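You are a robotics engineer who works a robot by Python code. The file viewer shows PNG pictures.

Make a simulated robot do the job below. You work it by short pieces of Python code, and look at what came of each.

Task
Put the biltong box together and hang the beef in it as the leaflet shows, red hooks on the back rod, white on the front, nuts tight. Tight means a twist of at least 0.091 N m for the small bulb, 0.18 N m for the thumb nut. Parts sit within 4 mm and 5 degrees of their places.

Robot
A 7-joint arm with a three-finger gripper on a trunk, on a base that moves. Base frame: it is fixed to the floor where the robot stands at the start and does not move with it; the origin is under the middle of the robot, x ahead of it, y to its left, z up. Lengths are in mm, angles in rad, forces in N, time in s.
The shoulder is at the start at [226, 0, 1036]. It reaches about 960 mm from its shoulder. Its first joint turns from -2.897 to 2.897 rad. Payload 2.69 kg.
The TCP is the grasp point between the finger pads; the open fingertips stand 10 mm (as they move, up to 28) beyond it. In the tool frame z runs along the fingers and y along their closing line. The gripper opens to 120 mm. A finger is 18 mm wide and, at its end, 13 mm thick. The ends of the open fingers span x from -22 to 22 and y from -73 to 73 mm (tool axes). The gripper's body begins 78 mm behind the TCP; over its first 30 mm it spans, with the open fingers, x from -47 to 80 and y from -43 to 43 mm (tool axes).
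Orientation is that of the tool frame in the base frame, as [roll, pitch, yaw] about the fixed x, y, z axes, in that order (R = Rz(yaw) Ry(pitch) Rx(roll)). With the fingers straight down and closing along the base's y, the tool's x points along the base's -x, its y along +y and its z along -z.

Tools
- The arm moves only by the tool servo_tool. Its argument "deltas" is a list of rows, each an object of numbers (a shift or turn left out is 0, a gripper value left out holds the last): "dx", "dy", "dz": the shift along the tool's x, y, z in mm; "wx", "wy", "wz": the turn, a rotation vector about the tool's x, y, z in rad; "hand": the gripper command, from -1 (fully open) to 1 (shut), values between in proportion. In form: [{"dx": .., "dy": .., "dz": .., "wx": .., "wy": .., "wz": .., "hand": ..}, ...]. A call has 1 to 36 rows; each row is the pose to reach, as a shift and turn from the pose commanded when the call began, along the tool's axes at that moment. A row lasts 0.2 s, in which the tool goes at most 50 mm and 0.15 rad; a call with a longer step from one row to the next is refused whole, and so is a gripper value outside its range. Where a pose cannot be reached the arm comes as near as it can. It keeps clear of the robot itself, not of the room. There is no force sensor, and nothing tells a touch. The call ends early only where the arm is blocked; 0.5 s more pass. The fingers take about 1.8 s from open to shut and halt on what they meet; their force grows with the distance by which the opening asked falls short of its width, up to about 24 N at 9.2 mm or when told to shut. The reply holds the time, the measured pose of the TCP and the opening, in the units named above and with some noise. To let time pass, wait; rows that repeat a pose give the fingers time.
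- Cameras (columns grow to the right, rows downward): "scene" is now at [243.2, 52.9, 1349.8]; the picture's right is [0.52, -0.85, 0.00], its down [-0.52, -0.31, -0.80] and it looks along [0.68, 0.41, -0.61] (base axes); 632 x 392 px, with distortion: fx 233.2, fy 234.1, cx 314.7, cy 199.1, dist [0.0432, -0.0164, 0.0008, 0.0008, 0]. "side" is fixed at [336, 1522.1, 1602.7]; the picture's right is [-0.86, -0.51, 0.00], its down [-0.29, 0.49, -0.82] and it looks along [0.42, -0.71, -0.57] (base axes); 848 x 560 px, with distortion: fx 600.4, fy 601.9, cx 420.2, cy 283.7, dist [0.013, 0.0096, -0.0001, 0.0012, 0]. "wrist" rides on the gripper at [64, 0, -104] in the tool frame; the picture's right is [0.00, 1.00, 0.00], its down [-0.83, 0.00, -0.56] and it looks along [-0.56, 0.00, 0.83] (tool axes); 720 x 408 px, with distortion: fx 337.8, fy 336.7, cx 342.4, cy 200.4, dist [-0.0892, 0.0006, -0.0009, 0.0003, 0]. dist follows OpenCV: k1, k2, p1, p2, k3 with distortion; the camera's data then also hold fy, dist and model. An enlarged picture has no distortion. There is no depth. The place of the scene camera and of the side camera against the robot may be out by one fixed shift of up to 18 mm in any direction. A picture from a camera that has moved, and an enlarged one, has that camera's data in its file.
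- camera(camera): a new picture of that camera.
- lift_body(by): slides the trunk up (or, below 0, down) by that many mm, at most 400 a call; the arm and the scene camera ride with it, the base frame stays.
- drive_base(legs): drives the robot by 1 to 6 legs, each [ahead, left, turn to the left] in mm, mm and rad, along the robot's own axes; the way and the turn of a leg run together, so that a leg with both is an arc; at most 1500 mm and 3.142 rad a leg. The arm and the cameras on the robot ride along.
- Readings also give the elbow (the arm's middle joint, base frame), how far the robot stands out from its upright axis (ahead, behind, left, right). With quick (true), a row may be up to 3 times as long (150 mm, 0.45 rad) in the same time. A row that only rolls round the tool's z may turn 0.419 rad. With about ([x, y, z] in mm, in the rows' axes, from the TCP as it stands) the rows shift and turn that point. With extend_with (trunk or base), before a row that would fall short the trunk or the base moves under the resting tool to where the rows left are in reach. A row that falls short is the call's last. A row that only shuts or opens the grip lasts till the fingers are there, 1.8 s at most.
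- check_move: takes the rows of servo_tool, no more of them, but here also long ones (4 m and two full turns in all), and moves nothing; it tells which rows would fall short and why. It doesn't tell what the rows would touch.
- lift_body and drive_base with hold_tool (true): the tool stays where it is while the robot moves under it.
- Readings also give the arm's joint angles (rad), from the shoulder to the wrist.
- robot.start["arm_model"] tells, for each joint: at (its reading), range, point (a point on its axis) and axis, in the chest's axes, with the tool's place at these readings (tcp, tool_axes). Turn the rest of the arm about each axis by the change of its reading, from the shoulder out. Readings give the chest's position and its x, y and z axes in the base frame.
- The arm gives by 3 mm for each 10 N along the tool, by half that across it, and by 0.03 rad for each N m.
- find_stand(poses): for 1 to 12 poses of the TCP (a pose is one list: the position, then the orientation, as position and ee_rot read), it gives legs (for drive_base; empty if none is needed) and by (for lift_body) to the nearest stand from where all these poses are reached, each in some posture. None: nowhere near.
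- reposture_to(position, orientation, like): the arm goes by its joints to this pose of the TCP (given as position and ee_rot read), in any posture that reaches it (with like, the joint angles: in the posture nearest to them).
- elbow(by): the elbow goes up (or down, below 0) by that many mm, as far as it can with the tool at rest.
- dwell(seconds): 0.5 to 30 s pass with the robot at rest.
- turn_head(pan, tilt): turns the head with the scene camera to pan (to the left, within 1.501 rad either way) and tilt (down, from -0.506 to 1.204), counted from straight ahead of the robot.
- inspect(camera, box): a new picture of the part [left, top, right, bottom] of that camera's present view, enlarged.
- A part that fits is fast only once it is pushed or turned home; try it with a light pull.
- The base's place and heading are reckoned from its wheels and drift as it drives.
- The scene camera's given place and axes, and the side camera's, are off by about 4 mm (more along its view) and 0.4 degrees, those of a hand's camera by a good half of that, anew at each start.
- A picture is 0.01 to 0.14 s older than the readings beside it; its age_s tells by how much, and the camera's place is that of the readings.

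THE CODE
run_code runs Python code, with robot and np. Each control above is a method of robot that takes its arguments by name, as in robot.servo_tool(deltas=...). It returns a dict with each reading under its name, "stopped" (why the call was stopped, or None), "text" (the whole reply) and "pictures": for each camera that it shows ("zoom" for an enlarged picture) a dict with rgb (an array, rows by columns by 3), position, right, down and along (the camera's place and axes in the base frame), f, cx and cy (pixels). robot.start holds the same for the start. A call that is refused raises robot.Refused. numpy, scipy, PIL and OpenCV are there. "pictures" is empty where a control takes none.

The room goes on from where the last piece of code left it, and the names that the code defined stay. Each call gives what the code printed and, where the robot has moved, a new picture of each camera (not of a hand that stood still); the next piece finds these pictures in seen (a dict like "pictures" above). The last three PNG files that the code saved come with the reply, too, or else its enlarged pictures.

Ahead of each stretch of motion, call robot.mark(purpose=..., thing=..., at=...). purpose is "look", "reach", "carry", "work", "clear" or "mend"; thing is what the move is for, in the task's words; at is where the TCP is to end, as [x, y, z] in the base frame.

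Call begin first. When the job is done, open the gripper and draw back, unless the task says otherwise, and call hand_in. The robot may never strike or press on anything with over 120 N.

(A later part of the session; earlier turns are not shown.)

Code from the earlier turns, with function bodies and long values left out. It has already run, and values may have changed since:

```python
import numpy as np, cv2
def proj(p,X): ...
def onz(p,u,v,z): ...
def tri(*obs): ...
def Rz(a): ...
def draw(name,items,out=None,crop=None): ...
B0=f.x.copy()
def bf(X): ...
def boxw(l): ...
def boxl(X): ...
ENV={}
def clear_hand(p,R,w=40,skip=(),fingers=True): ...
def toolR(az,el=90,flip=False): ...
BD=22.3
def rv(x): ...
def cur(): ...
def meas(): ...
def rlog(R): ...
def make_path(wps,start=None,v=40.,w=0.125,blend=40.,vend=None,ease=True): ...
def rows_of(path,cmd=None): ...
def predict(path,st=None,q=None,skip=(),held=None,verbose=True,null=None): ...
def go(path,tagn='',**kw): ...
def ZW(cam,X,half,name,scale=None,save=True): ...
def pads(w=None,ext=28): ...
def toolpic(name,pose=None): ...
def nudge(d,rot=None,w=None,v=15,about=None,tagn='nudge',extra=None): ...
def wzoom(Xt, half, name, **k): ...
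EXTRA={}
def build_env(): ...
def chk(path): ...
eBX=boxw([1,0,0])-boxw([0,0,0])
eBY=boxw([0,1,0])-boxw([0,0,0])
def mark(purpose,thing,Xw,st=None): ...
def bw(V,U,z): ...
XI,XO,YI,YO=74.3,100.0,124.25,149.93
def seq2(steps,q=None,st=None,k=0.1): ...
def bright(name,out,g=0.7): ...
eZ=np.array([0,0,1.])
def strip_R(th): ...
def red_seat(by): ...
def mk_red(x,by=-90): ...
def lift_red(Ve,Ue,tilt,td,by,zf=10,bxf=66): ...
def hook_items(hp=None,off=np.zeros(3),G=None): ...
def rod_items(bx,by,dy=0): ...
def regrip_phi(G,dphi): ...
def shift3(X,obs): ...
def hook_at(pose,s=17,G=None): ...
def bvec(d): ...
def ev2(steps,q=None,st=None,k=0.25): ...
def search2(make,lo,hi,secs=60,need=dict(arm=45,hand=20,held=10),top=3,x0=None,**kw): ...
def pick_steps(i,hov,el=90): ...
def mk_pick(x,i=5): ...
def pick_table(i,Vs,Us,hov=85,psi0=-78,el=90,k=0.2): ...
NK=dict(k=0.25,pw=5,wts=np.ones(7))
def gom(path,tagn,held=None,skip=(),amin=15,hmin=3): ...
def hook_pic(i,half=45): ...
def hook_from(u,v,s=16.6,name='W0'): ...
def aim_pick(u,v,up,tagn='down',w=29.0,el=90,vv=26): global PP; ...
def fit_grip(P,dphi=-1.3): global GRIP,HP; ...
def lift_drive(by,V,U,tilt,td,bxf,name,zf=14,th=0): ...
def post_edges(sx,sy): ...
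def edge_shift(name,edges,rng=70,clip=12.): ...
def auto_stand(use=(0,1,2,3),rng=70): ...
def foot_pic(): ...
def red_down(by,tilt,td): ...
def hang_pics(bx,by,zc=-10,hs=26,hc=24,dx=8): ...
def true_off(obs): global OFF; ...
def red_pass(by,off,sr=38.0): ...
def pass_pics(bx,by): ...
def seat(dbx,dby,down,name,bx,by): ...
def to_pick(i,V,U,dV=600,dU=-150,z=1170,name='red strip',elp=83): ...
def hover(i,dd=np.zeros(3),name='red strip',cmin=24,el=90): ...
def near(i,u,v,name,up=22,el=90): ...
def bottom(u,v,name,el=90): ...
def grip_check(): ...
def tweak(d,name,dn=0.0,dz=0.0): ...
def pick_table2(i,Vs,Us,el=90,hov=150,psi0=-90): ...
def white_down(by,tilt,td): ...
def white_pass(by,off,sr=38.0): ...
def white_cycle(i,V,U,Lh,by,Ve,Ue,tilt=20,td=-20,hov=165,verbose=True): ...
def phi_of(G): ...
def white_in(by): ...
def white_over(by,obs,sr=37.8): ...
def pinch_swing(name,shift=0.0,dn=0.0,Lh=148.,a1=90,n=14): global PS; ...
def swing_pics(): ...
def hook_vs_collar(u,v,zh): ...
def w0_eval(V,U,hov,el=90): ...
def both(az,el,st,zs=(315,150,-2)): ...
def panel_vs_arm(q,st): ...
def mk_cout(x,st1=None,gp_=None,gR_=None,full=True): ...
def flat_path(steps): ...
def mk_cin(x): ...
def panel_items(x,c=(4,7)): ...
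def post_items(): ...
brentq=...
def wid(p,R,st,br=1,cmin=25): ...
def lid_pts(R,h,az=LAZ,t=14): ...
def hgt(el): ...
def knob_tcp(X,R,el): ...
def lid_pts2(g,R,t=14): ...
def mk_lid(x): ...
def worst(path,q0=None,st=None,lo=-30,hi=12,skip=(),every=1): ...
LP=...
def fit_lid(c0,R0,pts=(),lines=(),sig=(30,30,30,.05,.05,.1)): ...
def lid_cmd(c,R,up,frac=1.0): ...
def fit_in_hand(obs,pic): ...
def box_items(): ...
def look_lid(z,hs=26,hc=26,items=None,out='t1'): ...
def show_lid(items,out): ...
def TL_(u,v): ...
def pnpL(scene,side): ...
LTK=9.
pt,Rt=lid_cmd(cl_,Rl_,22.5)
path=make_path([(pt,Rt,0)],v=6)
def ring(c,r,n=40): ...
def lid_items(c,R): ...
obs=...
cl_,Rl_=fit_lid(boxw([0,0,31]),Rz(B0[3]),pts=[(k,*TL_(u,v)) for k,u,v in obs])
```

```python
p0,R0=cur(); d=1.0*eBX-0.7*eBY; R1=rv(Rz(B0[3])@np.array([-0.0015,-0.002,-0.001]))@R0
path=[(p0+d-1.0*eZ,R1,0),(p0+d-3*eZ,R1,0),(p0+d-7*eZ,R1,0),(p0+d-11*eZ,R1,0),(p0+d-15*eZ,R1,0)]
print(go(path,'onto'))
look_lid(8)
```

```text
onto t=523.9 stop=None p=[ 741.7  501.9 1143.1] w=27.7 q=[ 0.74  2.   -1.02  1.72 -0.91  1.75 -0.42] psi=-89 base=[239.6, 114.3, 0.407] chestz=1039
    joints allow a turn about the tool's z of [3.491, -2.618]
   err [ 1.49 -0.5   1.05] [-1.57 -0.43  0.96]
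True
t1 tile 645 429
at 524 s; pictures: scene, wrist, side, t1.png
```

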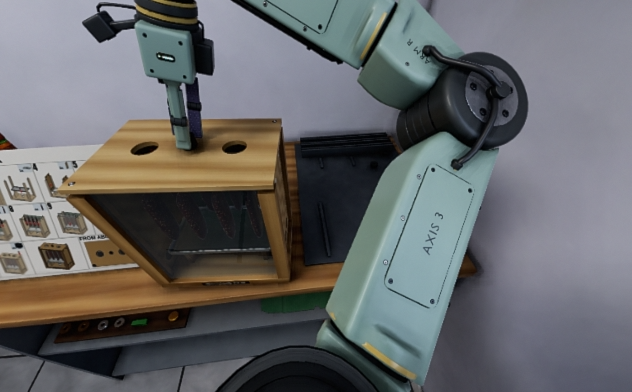

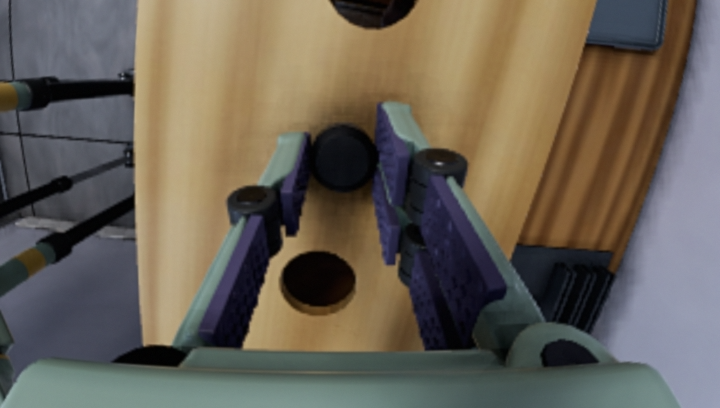

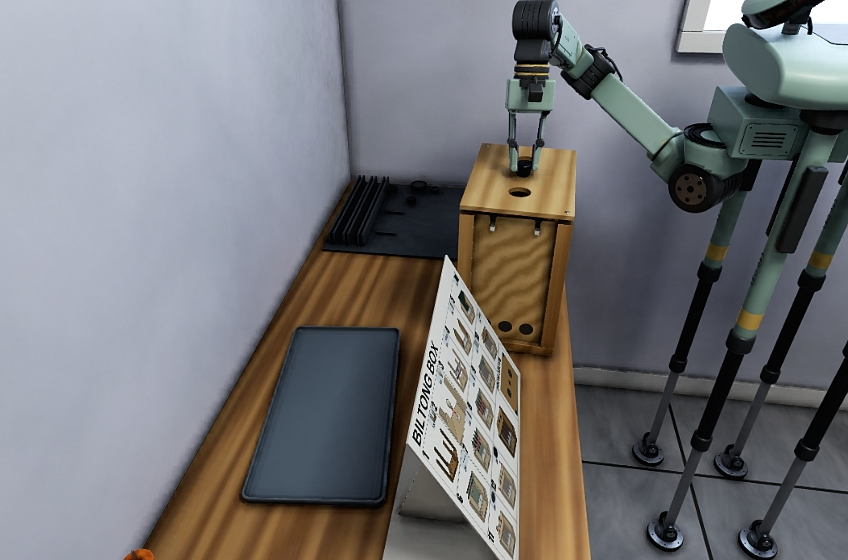

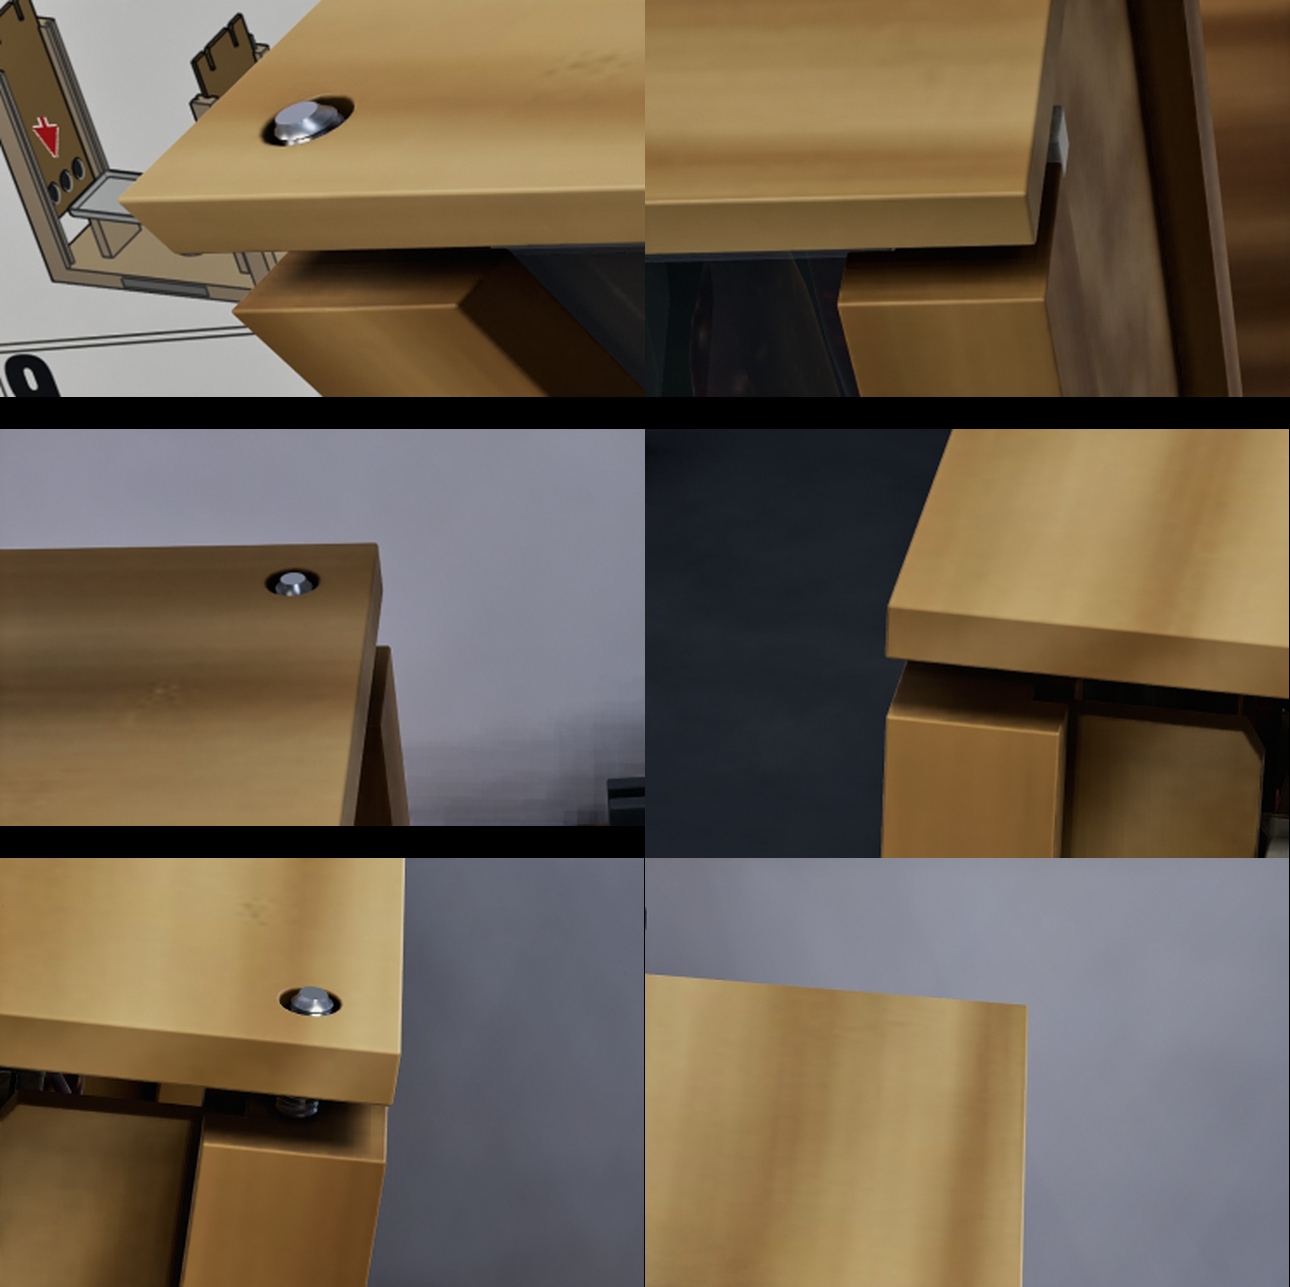

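```python
nudge(-10.5*eZ,v=4.5)
look_lid(4)
```

```text
nudge t=525.0 stop=None p=[ 740.4  500.7 1134.6] w=27.7 q=[ 0.75  1.99 -1.03  1.74 -0.92  1.74 -0.41] psi=-89 base=[239.6, 114.3, 0.407] chestz=1039
    joints allow a turn about the tool's z of [3.491, -2.618]
   err [ 0.19 -1.7   3.05] [0.18 0.54 0.96]
t1 tile 645 429
at 525 s; pictures: scene, wrist, side, t1.png
```

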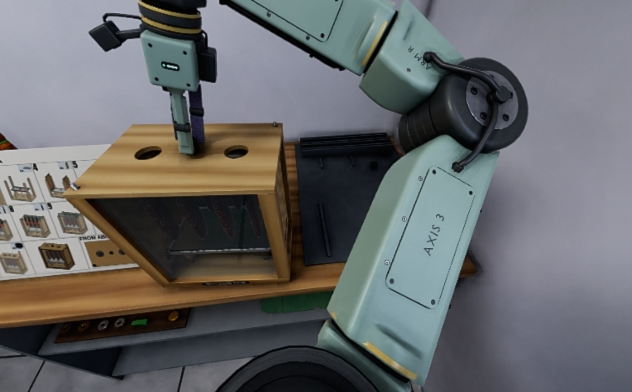

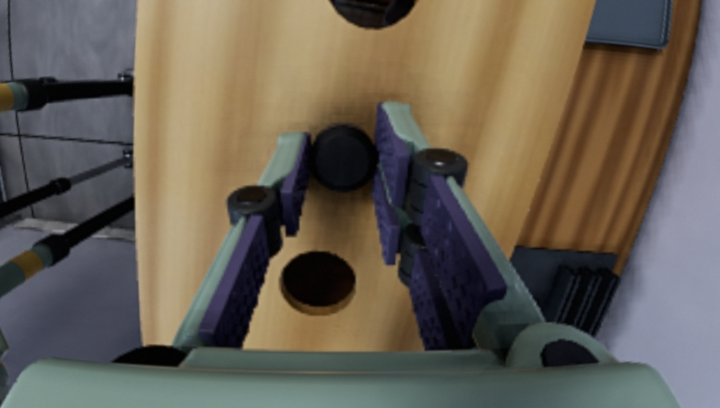

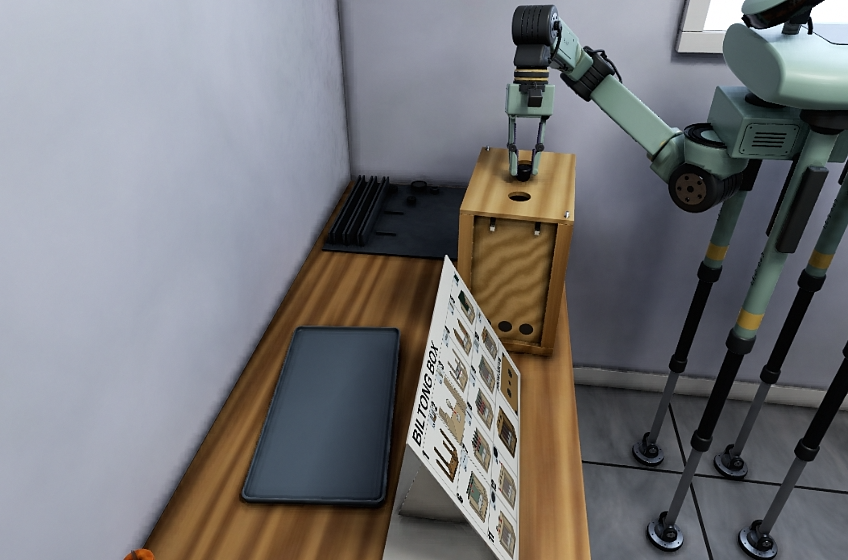

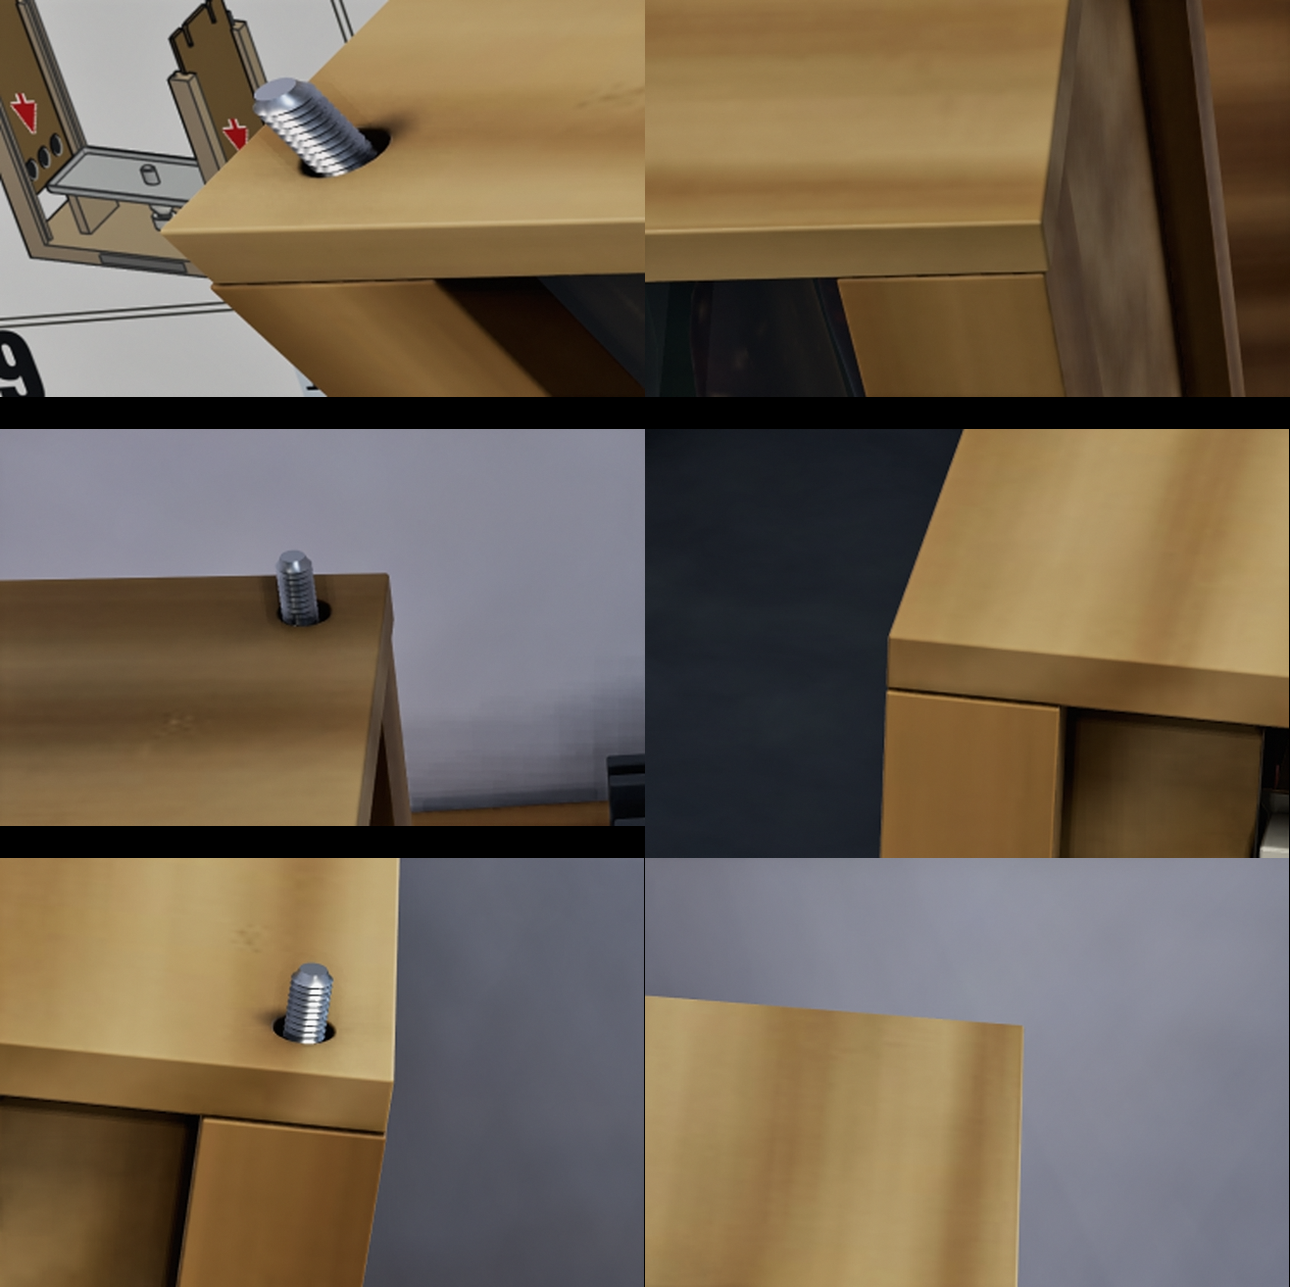

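```python
EXTRA['lid']=(-100,100,-150,150,0,9); EXTRA['lidknob']=(-14,14,-14,14,9,34); build_env()
print(ENV['rack'],ENV['wallR'])
ZW('scene',bw(1215,-345,800),20,'s3',scale=2,save=False); bright('s3','s3b')
ZW('side',bw(1235,-330,805),32,'s1',scale=1.5,save=False); bright('s1','s1b')
```

```text
(array([1270.29,  289.14,  803.5 ]), array([[ 0.93, -0.38,  0.  ],
       [ 0.38,  0.93,  0.  ],
       [ 0.  ,  0.  ,  1.  ]]), array([ 47. , 180.5,  17.5])) (array([1226.05,  -90.54, 1200.  ]), array([[ 0.92, -0.39,  0.  ],
       [ 0.39,  0.92,  0.  ],
       [ 0.  ,  0.  ,  1.  ]]), array([2000.,  100., 1300.]))
at 525 s; pictures: s3b.png, s1b.png
```

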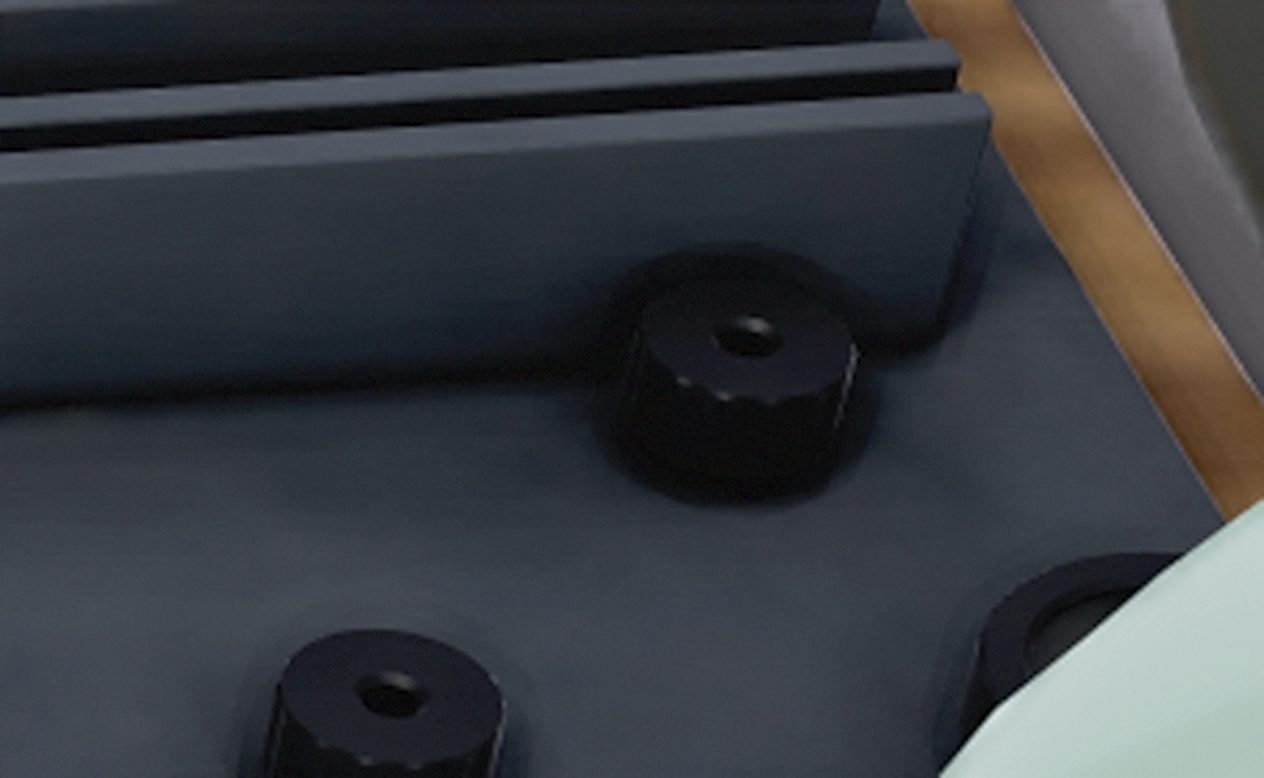

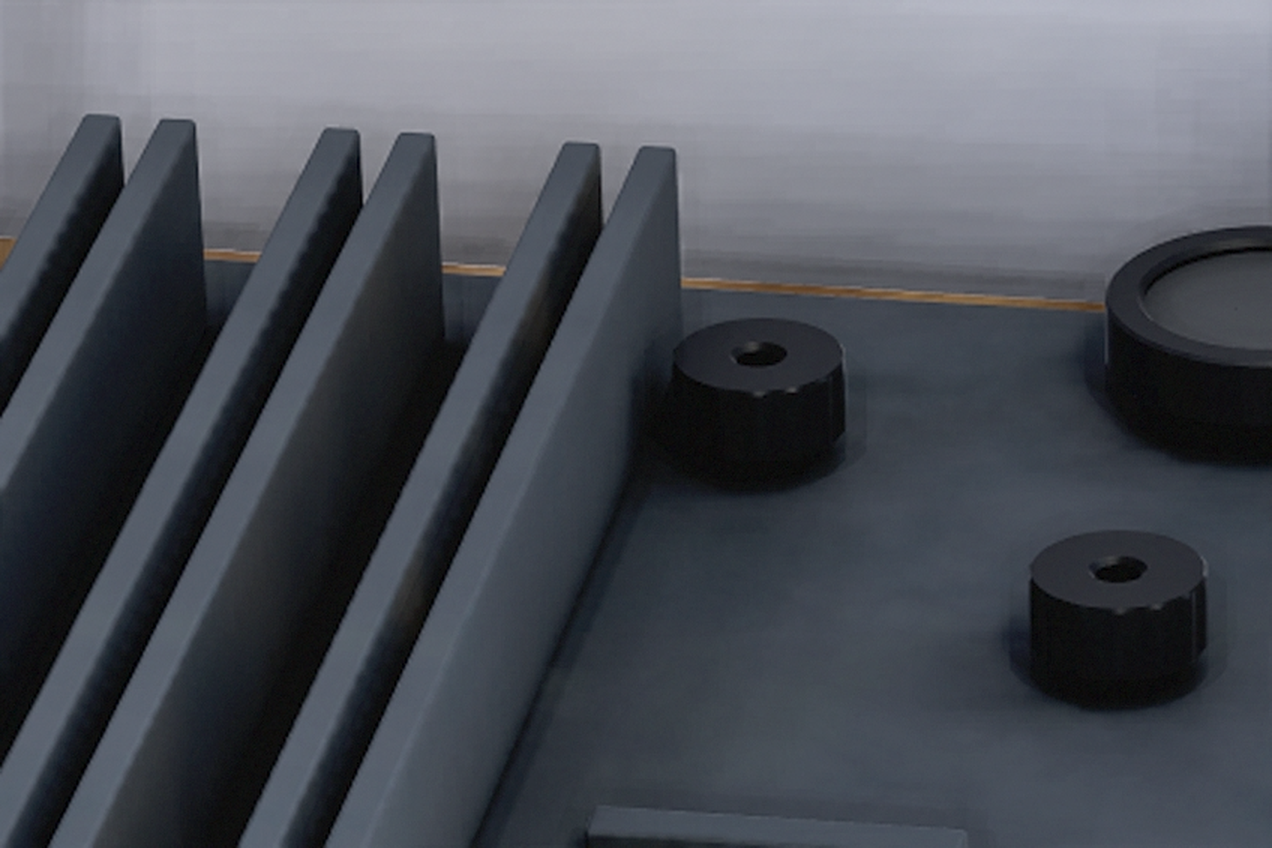

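```python
N1=tri(('s1',759,354),('s3',748,335))[0]; N2=tri(('s1',1119,568),('s3',392,695))[0]; Wc=tri(('s1',677,148),('s3',991,115))[0]
print(bf(N1),bf(N2),bf(Wc))
print([bf(onz('s1',u,v,Wc[2])) for u,v in [(330,845),(500,500)]],[bf(onz('s1',u,v,785.5)) for u,v in [(478,845),(600,555)]])
print([bf(onz('s3',u,v,Wc[2])) for u,v in [(0,185)]])
print(np.linalg.norm(onz('s1',1031,568,N2[2])-onz('s1',1208,570,N2[2])))
for z in (785.5,789,791,793): print(z,proj('s1',N2+bw(0,13,0)*1-[0,0,N2[2]-z]))
```

```text
[1222.88 -361.3   802.97] [1156.23 -296.65  803.08] [1241.58 -394.77  820.68]
[array([1245.26, -162.17,  820.68]), array([1243.88, -271.2 ,  820.68])] [array([1240.13, -230.37,  785.5 ]), array([1241.12, -325.04,  785.5 ])]
[array([1239.44, -267.43,  820.68])]
26.262708796843224
785.5 [[1106.96  715.83]]
789 [[1106.65  694.61]]
791 [[1106.48  682.47]]
793 [[1106.31  670.31]]
at 525 s; pictures: none, as the robot has not moved
```

```python
V2=bw(843.4,-355.8,803.3); V1=bw(1148.6,-391.7,803.4)
def cap_tcp(top,R,depth=8.0):
    "TCP for a grip with the middle of the fingertips 'depth' below the top face's centre"
    z=R[:,2]; tip=np.array(top,float)-[0,0,depth]; c=np.array([top[0],top[1],0])-np.r_[z[:2],0]*24.5; return np.array([c[0],c[1],tip[2]-28.5*z[2]])
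def cap_pts(g,R,top,r=25,h=18): return (np.array(ring(top,r,13)+ring(top-np.array([0,0,h]),r*0.8,13))-g)@R
def mk_v2(x,hole=75):
    az,el,Va,Ua,za,ea,Vb,Ub,zb,a2,Vc,Uc,ec,bx,zt=x; p,R=cur(); Rp=toolR(BD+az,el); Rl=toolR(BD+a2,el); g=cap_tcp(V2,Rp); top=cap_tcp(boxw([0,hole,9+11]),Rl)
    s=[('h',None,('lidknob',)),('m',[(p+[0,0,20],R,44),(bw(Va,Ua,za),toolR(BD+0.5*(az+96),ea),60),(bw(Vb,Ub,zb),toolR(BD+az,0.5*(el+ea)),64),(g+[0,0,36],Rp,64)],dict(blend=22))]
    s+=[('m',[(g,Rp,62)],dict(v=18)),('h',cap_pts(g,Rp,V2),('bench',)),('m',[(g+[0,0,30],Rp,0),(bw(Vc,Uc,top[2]+zt),toolR(BD+0.5*(az+a2),ec),0),(boxw([bx,0,0])*[1,1,0]+[0,0,top[2]+zt],toolR(BD+a2,0.5*(ec+el)),0),(top+[0,0,15],Rl,0)],dict(blend=20,v=44)),('h',None,('lid',)),('m',[(top,Rl,0)],dict(v=8))]
    return s
lo=[20,84,780,-120,1130,66,780,-340,900,30,780,-150,66,-70,18]; hi=[110,90,900,20,1175,88,900,-200,1080,110,900,-20,88,0,50]
xv=search2(mk_v2,lo,hi,secs=70,need=dict(arm=35,hand=12,held=12),x0=[60,85,850,-30,1160,75,845,-300,960,80,840,-70,75,-30,42])
sv=mk_v2(xv); seq2(sv)
```

```text
265 57.8 [ 107.   90.  900.  -56. 1169.   66.  900. -323.  900.   77.  878.  -20.   67.  -63.   50.] {'rows': 47.0, 'arm': 28.23, 'hand': 15.32, 'held': 8.0, 'short': 0.01, 'body': 0.0, 'lim': 0.0}
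265 57.8 [ 106.   90.  898.  -71. 1165.   66.  894. -323.  913.   83.  878.  -20.   66.  -63.   50.] {'rows': 47.0, 'arm': 28.23, 'hand': 15.06, 'held': 8.0, 'short': 0.01, 'body': 0.0, 'lim': 0.0}
265 57.8 [  98.   90.  900.  -40. 1169.   66.  900. -323.  900.   78.  878.  -20.   68.  -63.   50.] {'rows': 47.0, 'arm': 28.22, 'hand': 15.26, 'held': 8.0, 'short': 0.01, 'body': 0.0, 'lim': 0.0}
  rows 19 arm 27 fore/wallR @17 | hand 26 finger/lid @0  | lim 0.00 j6 @5  psi [-91, -103, -106, -104, -101, -97, -93] -93 q [ 1.62  1.61 -1.46  1.71 -1.52  1.67 -1.78]
  rows 4 arm 27 fore/wallR @3 | hand 18 finger/bench @3  | lim 0.35 j6 @0  psi [-92, -92, -91, -91] -91 q [ 1.63  1.59 -1.53  1.72 -1.55  1.6  -1.78]
  rows 20 arm 28 fore/wallR @0 | hand 15 finger/lidknob @17 | held 8 lid @19 | lim 0.00 j2 @13  psi [-90, -90, -89, -88, -81, -78, -77] -77 q [ 0.4   2.16 -1.23  1.53 -0.97  1.88 -0.02]
  rows 4 arm 95 upper/postFR @3 | hand 25 finger/redhooks @3  | lim 0.02 j2 @0  psi [-78, -78, -79, -80] -80 q [ 0.4   2.11 -1.21  1.57 -1.    1.88  0.01]
at 525 s; pictures: none, as the robot has not moved
```

```python
xv=np.array([96,90,880,-45,1160,76,870,-315,920,88,860,-45,74,-60,46.]); sv=mk_v2(xv); seq2(sv)
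fp=flat_path(sv); print(len(fp))
def chk_all(fp):
    idx=np.unique(np.linspace(0,len(fp)-1,min(36,len(fp))).round().astype(int)); t=robot.check_move(deltas=rows_of([fp[i] for i in idx]))['text']; print(t[:500]); return 'every row' in t
chk_all(fp); worst(fp,every=2,lo=-15,hi=12)
```

```text
rows 19 arm 27 fore/wallR @18 | hand 25 finger/lid @0  | lim 0.00 j6 @6  psi [-90, -99, -103, -102, -100, -97, -93] -93 q [ 1.62  1.6  -1.45  1.71 -1.53  1.68 -1.58]
  rows 4 arm 27 fore/wallR @3 | hand 18 finger/bench @3  | lim 0.34 j6 @0  psi [-93, -92, -92, -91] -91 q [ 1.63  1.58 -1.53  1.72 -1.56  1.61 -1.58]
  rows 20 arm 28 fore/wallR @0 | hand 13 finger/lidknob @17 | held 8 lid @19 | lim 0.00 j2 @13  psi [-91, -90, -89, -87, -79, -78, -77] -77 q [ 0.4   2.16 -1.23  1.53 -0.97  1.88 -0.21]
   body keep-out on 1 rows
  rows 4 arm 95 upper/postFR @3 | hand 26 finger/redhooks @3  | lim 0.02 j2 @0  psi [-78, -78, -79, -80] -80 q [ 0.4   2.11 -1.21  1.57 -1.    1.88 -0.17]
47
every row is in reach
-90:121 upper/lid@-106 | -96:149 upper/lid@-108 | -99:133 elbow/wallR@-91 | -99:108 elbow/wallR@-97 | -97:81 elbow/wallR@-101 | -95:62 elbow/wallR@-101 | -92:51 elbow/wallR@-108 | -90:41 fore/wallR@-102 | -87:30 fore/wallR@-100 | -85:27 fore/wallR@-98 | -84:27 fore/wallR@-94 | -84:27 fore/wallR@-93 | -84:33 fore/wallR@-96 | -84:42 elbow/wallR@-100 | -84:49 elbow/wallR@-99 | -84:63 elbow/wallR@-99 | -84:87 elbow/wallR@-100 | -83:115 elbow/wallR@-96 | -78:147 elbow/wallR@-93 | -78:143 upper/lid@-93 | -77:92 upper/lid@-93 | -79:70 upper/lid@-88 | -81:64 upper/lid@-90 | -82:61 upper/lid@-91
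at 525 s; pictures: scene, wrist, side
```

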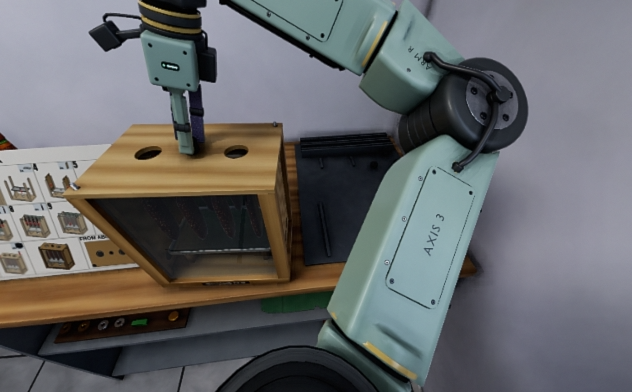

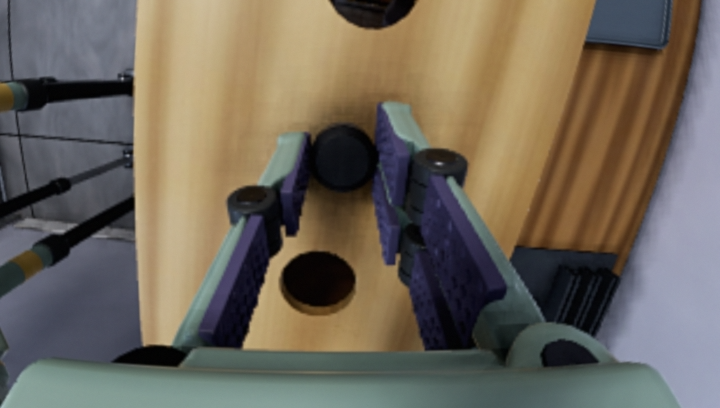

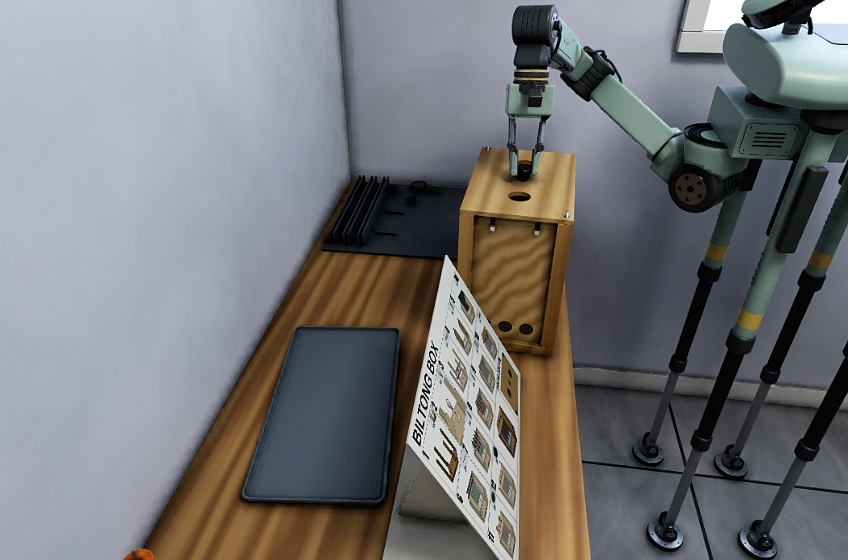

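```python
p0,R0=cur(); pth=make_path(sv[1][1],**sv[1][2]); full=[(p0,R0,42)]+[(a,b,max(c,42)) for a,b,c in pth]
Rp=toolR(BD+xv[0],xv[1]); g=cap_tcp(V2,Rp)
predict(full,skip=('lidknob',),null=NK); print([round(clear_hand(a,b,c,())[0]) for a,b,c in full])
if predict.res['arm']>20 and chk(full):
    mark('clear','lid',full[1][0]); go(full[:2],'release')
    mark('reach','vent cap',g); gom(full[2:],'tocap',hmin=0)
wzoom([0,0,55],120,'k',scale=1.5); bright('k','kb')
```

```text
rows 20 arm 29 fore/wallR @19 | hand 8 finger/lid @0  | lim 0.03 j6 @7  psi [-90, -97, -100, -98, -94, -90, -86] -86 q [ 1.63  1.7  -1.54  1.71 -1.44  1.58 -1.59]
[3, 6, 24, 31, 33, 34, 44, 58, 75, 103, 131, 138, 154, 151, 124, 97, 74, 61, 53, 48]
release t=526.6 stop=None p=[ 744.9  495.  1148.5] w=44.5 q=[ 0.76  2.   -1.    1.71 -0.9   1.77 -0.43] psi=-90 base=[239.6, 114.3, 0.407] chestz=1039
    joints allow a turn about the tool's z of [3.491, -2.618]
   err [ 0.69 -0.25  1.07] [0.94 0.46 0.62]
  rows 18 arm 29 fore/wallR @17 | hand 24 finger/lidknob @0  | lim 0.03 j6 @5  psi [-93, -99, -99, -95, -92, -88] -86 q [ 1.63  1.7  -1.54  1.71 -1.44  1.58 -1.59]
tocap t=530.7 stop=None p=[932.3  19.4 859.8] w=63.9 q=[ 1.63  1.67 -1.51  1.71 -1.46  1.62 -1.59] psi=-88 base=[239.6, 114.3, 0.407] chestz=1037
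    joints allow a turn about the tool's z of [4.538, -1.396]
   err [-0.92  1.44  0.  ] [2.58 5.59 4.15]
at 531 s; pictures: scene, wrist, side, k.png, kb.png
```

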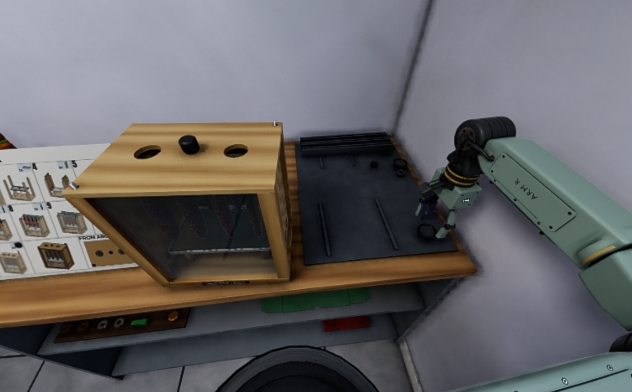

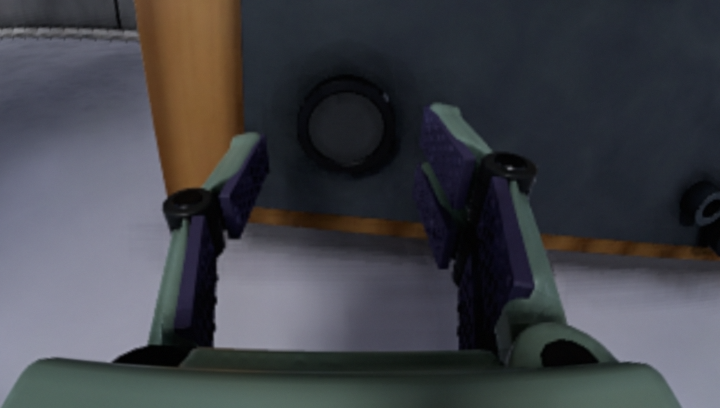

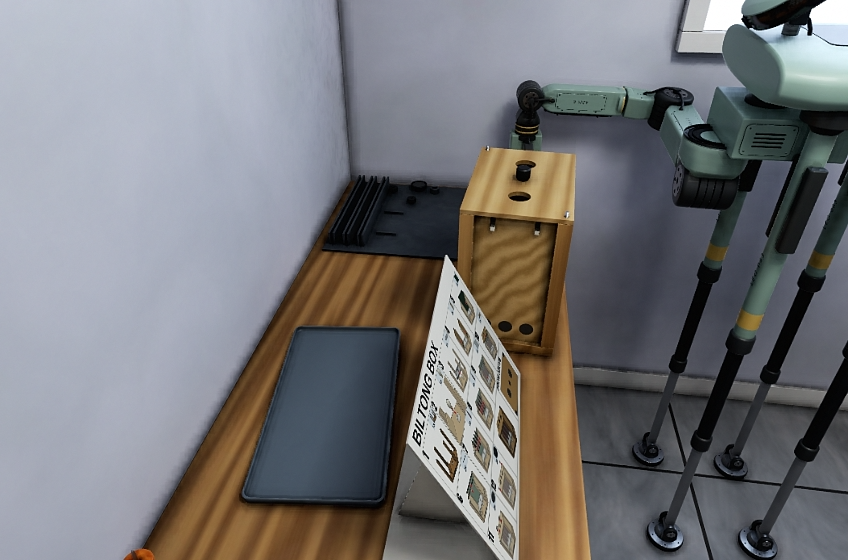

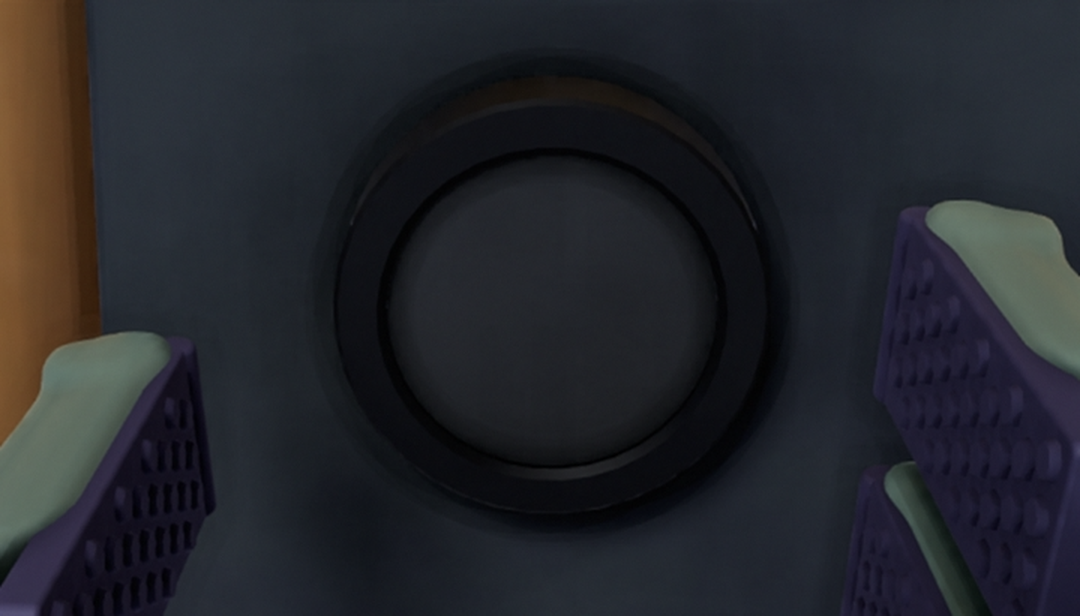

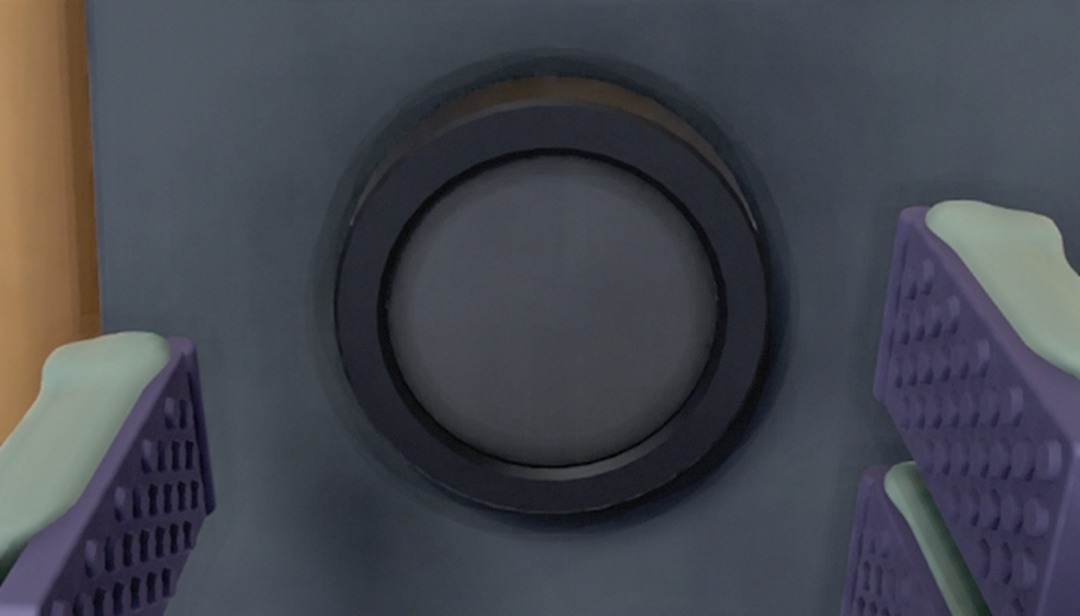

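```python
pm,Rm=meas(); hp=(np.zeros(3),Rm); tk=toolpic('k',hp)
def circ_fit(pic,uv,z):
    P=np.array([onz(pic,u,v,z) for u,v in uv]); A=np.c_[2*P[:,:2],np.ones(len(P))]; s=np.linalg.lstsq(A,(P[:,:2]**2).sum(1),rcond=None)[0]; r=np.sqrt(s[2]+s[0]**2+s[1]**2)
    return np.r_[s[:2],z],r,np.abs(np.linalg.norm(P[:,:2]-s[:2],axis=1)-r).max()
for z in (-55,-56.5,-58):
    c,r,e=circ_fit(tk,[(333,305),(771,305),(552,516),(552,99)],z); c2,r2,e2=circ_fit(tk,[(378,305),(725,305),(552,147),(552,480)],z); print(z,Rm.T@c,2*r,e,'|',Rm.T@c2,2*r2,e2)
print(Rm.T@(V2-pm))
ZW('scene',V2+[0,0,20],24,'g1',scale=2,save=False); draw('g1',pads(ext=28.5)+[(ring(V2,25),'cyan'),(ring(V2-[0,0,11],25),'cyan')],out='g1d')
```

```text
-55 [-1.09  1.53 54.99] 49.68840776797428 0.02080294322464482 | [-1.08  1.49 54.99] 39.61883512172261 0.10175042031265846
-56.5 [-1.7   1.55 56.49] 50.15581596005826 0.020998632048694787 | [-1.69  1.5  56.49] 39.99152100417613 0.10270756468775488
-58 [-2.31  1.56 57.98] 50.62322415214225 0.02119432087263462 | [-2.3   1.52 57.98] 40.36420688662967 0.10366470906282643
[-1.98  0.29 56.49]
at 531 s; pictures: g1d.png
```

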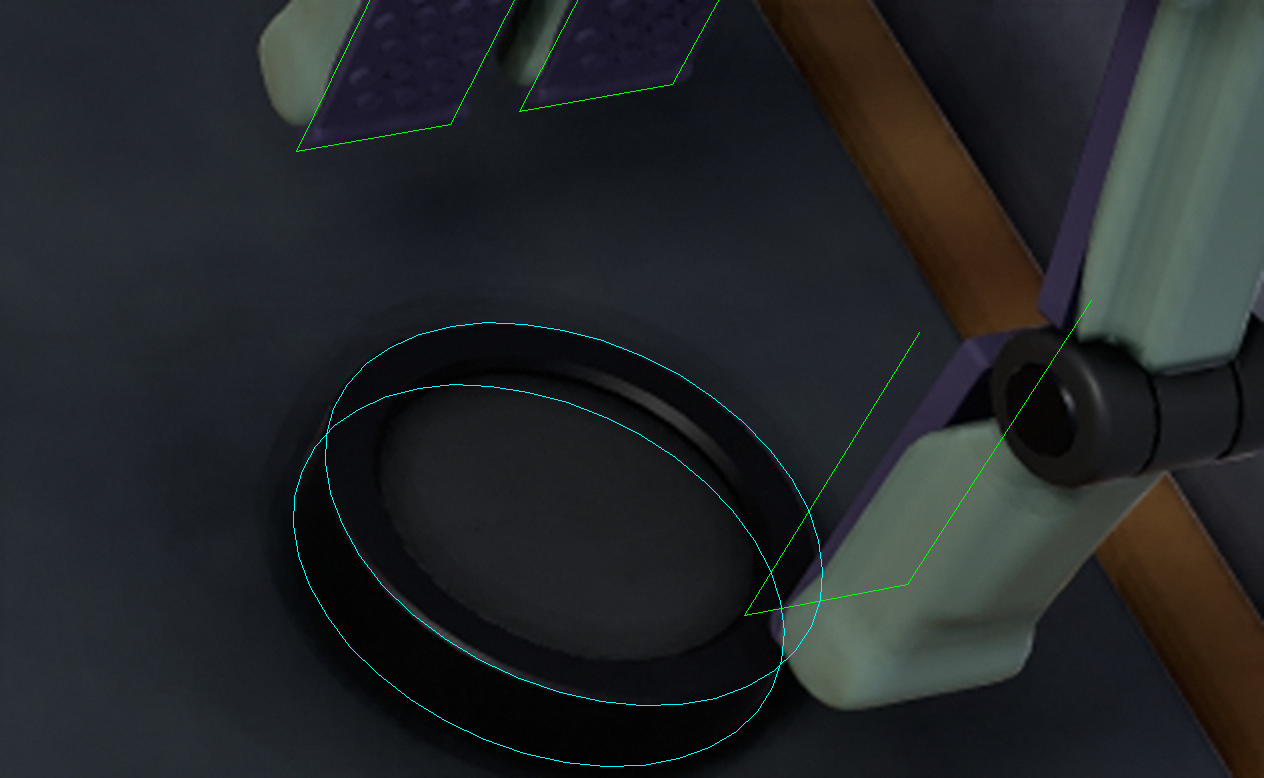

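```python
p0,R0=cur(); d=Rm@np.array([-1.5,1.55,36.0]); Rc=rv(0.6*rlog(Rp@Rm.T))@R0
path=make_path([(p0+d*[1,1,0]+[0,0,-14],Rc,62),(p0+d,Rc,58)],v=14,blend=6)+[(p0+d,Rc,58)]
print(gom(path,'down'))
wzoom([0,0,20],120,'k',scale=1.5,save=False); bright('k','kb')
ZW('scene',V2+[0,0,0],24,'g1',scale=1.6,save=False); bright('g1','g1b')
```

```text
rows 6 arm 28 fore/wallR @4 | hand 18 finger/bench @4  | lim 0.41 j6 @0  psi [-87, -87, -86, -86, -85, -85] -85 q [ 1.63  1.66 -1.59  1.72 -1.49  1.53 -1.59]
down t=532.5 stop=None p=[936.   17.2 824.8] w=57.4 q=[ 1.63  1.63 -1.56  1.72 -1.51  1.57 -1.59] psi=-88 base=[239.6, 114.3, 0.407] chestz=1037
    joints allow a turn about the tool's z of [4.538, -1.396]
   err [ 0.89 -0.32  1.01] [ 0.31 -2.61  2.65]
True
at 533 s; pictures: scene, wrist, side, kb.png, g1b.png
```

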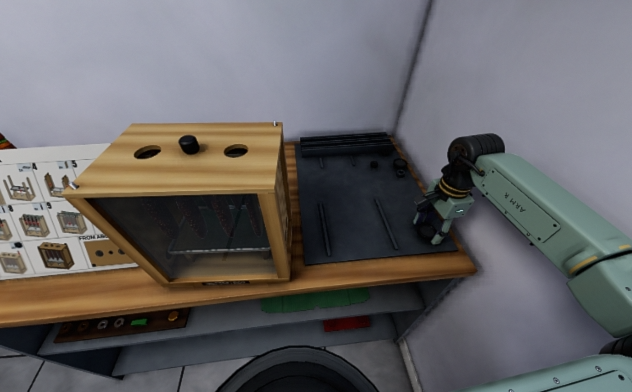

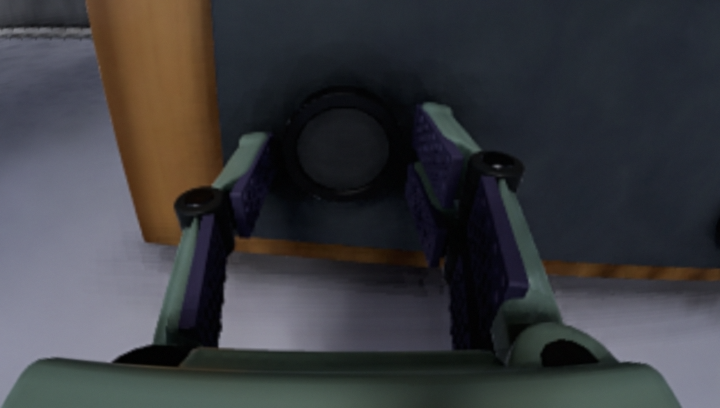

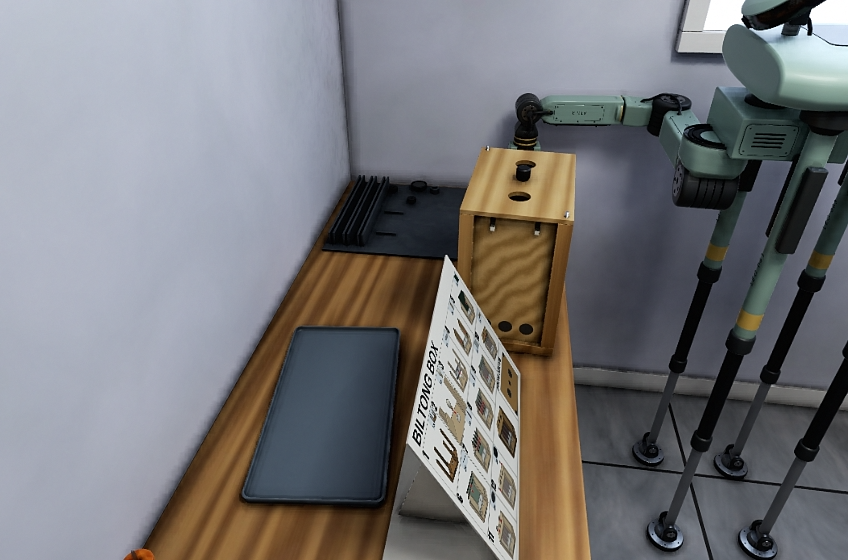

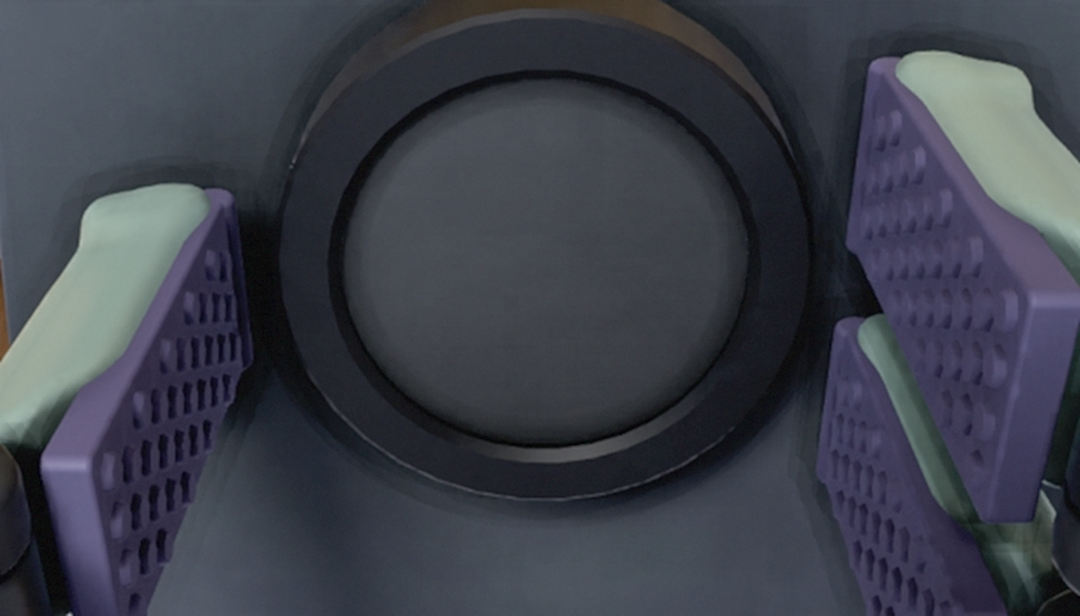

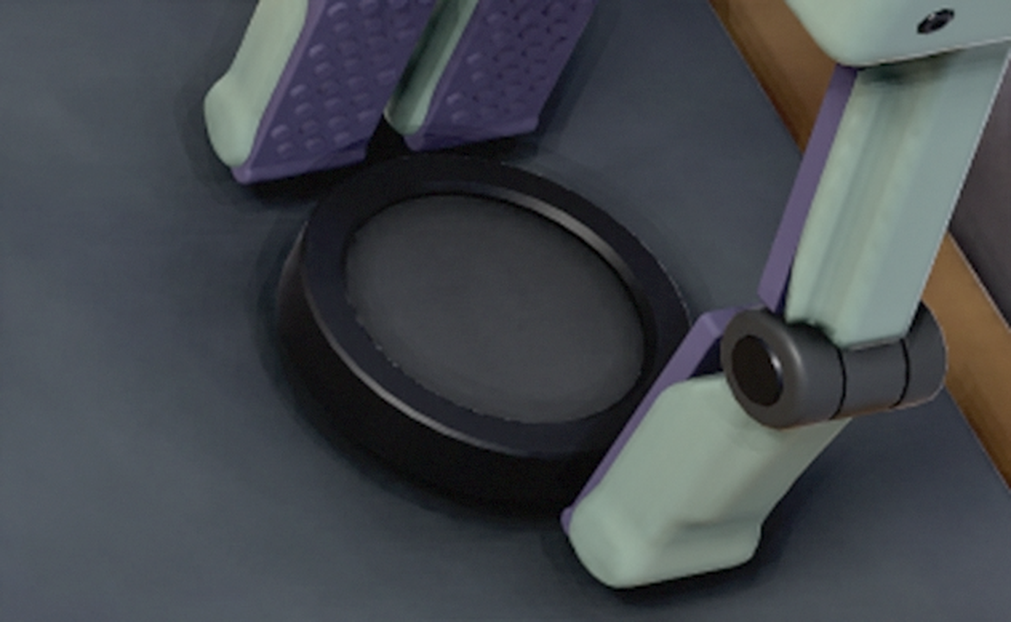

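```python
pm,Rm=meas(); hp=(np.zeros(3),Rm); tk=toolpic('k',hp)
def cap_in_hand(pic,uv,r=25.):
    z=brentq(lambda z: circ_fit(pic,uv,z)[1]-r,-90,0); c,_,e=circ_fit(pic,uv,z); return c,e
c,e=cap_in_hand(tk,[(276,255),(814,255),(545,501),(545,7)]); print(Rm.T@c,e)
tt=toolpic('k')
for nm,(u,v),x in [('tw+22',(869,59),22),('tw+4',(847,246),4),('tw-4',(835,320),-4),('tw-22',(818,476),-22),('s+9',(235,191),9),('s-9',(254,362),-9)]:
    z=brentq(lambda z: onz(tt,u,v,z)[0]-x,-20,70); print(nm,onz(tt,u,v,z))
```

```text
[ 2.61  0.25 21.68] 0.10941582259815164
tw+22 [22.   28.71 26.17]
tw+4 [ 4.   28.95 26.32]
tw-4 [-4.   28.77 26.54]
tw-22 [-22.    28.98  26.  ]
s+9 [  9.   -28.79  26.85]
s-9 [ -9.   -28.79  26.41]
at 533 s; pictures: none, as the robot has not moved
```

```python
p0,R0=cur(); p1=p0+Rm@np.array([2.0,0.2,2.4])
path=[(p1,R0,58),(p1,R0,58),(p1,R0,0),(p1,R0,0)]
print(go(path,'grip'))
wzoom([0,0,20],120,'k',scale=1.5,save=False); bright('k','kb')
```

```text
grip t=534.0 stop=None p=[934.8  17.3 822.7] w=49.3 q=[ 1.63  1.63 -1.57  1.72 -1.52  1.56 -1.58] psi=-88 base=[239.6, 114.3, 0.407] chestz=1037
    joints allow a turn about the tool's z of [4.538, -1.396]
   err [ 0.49 -2.06  1.32] [ 0.31 -2.61  2.65]
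True
at 534 s; pictures: scene, wrist, side, kb.png
```

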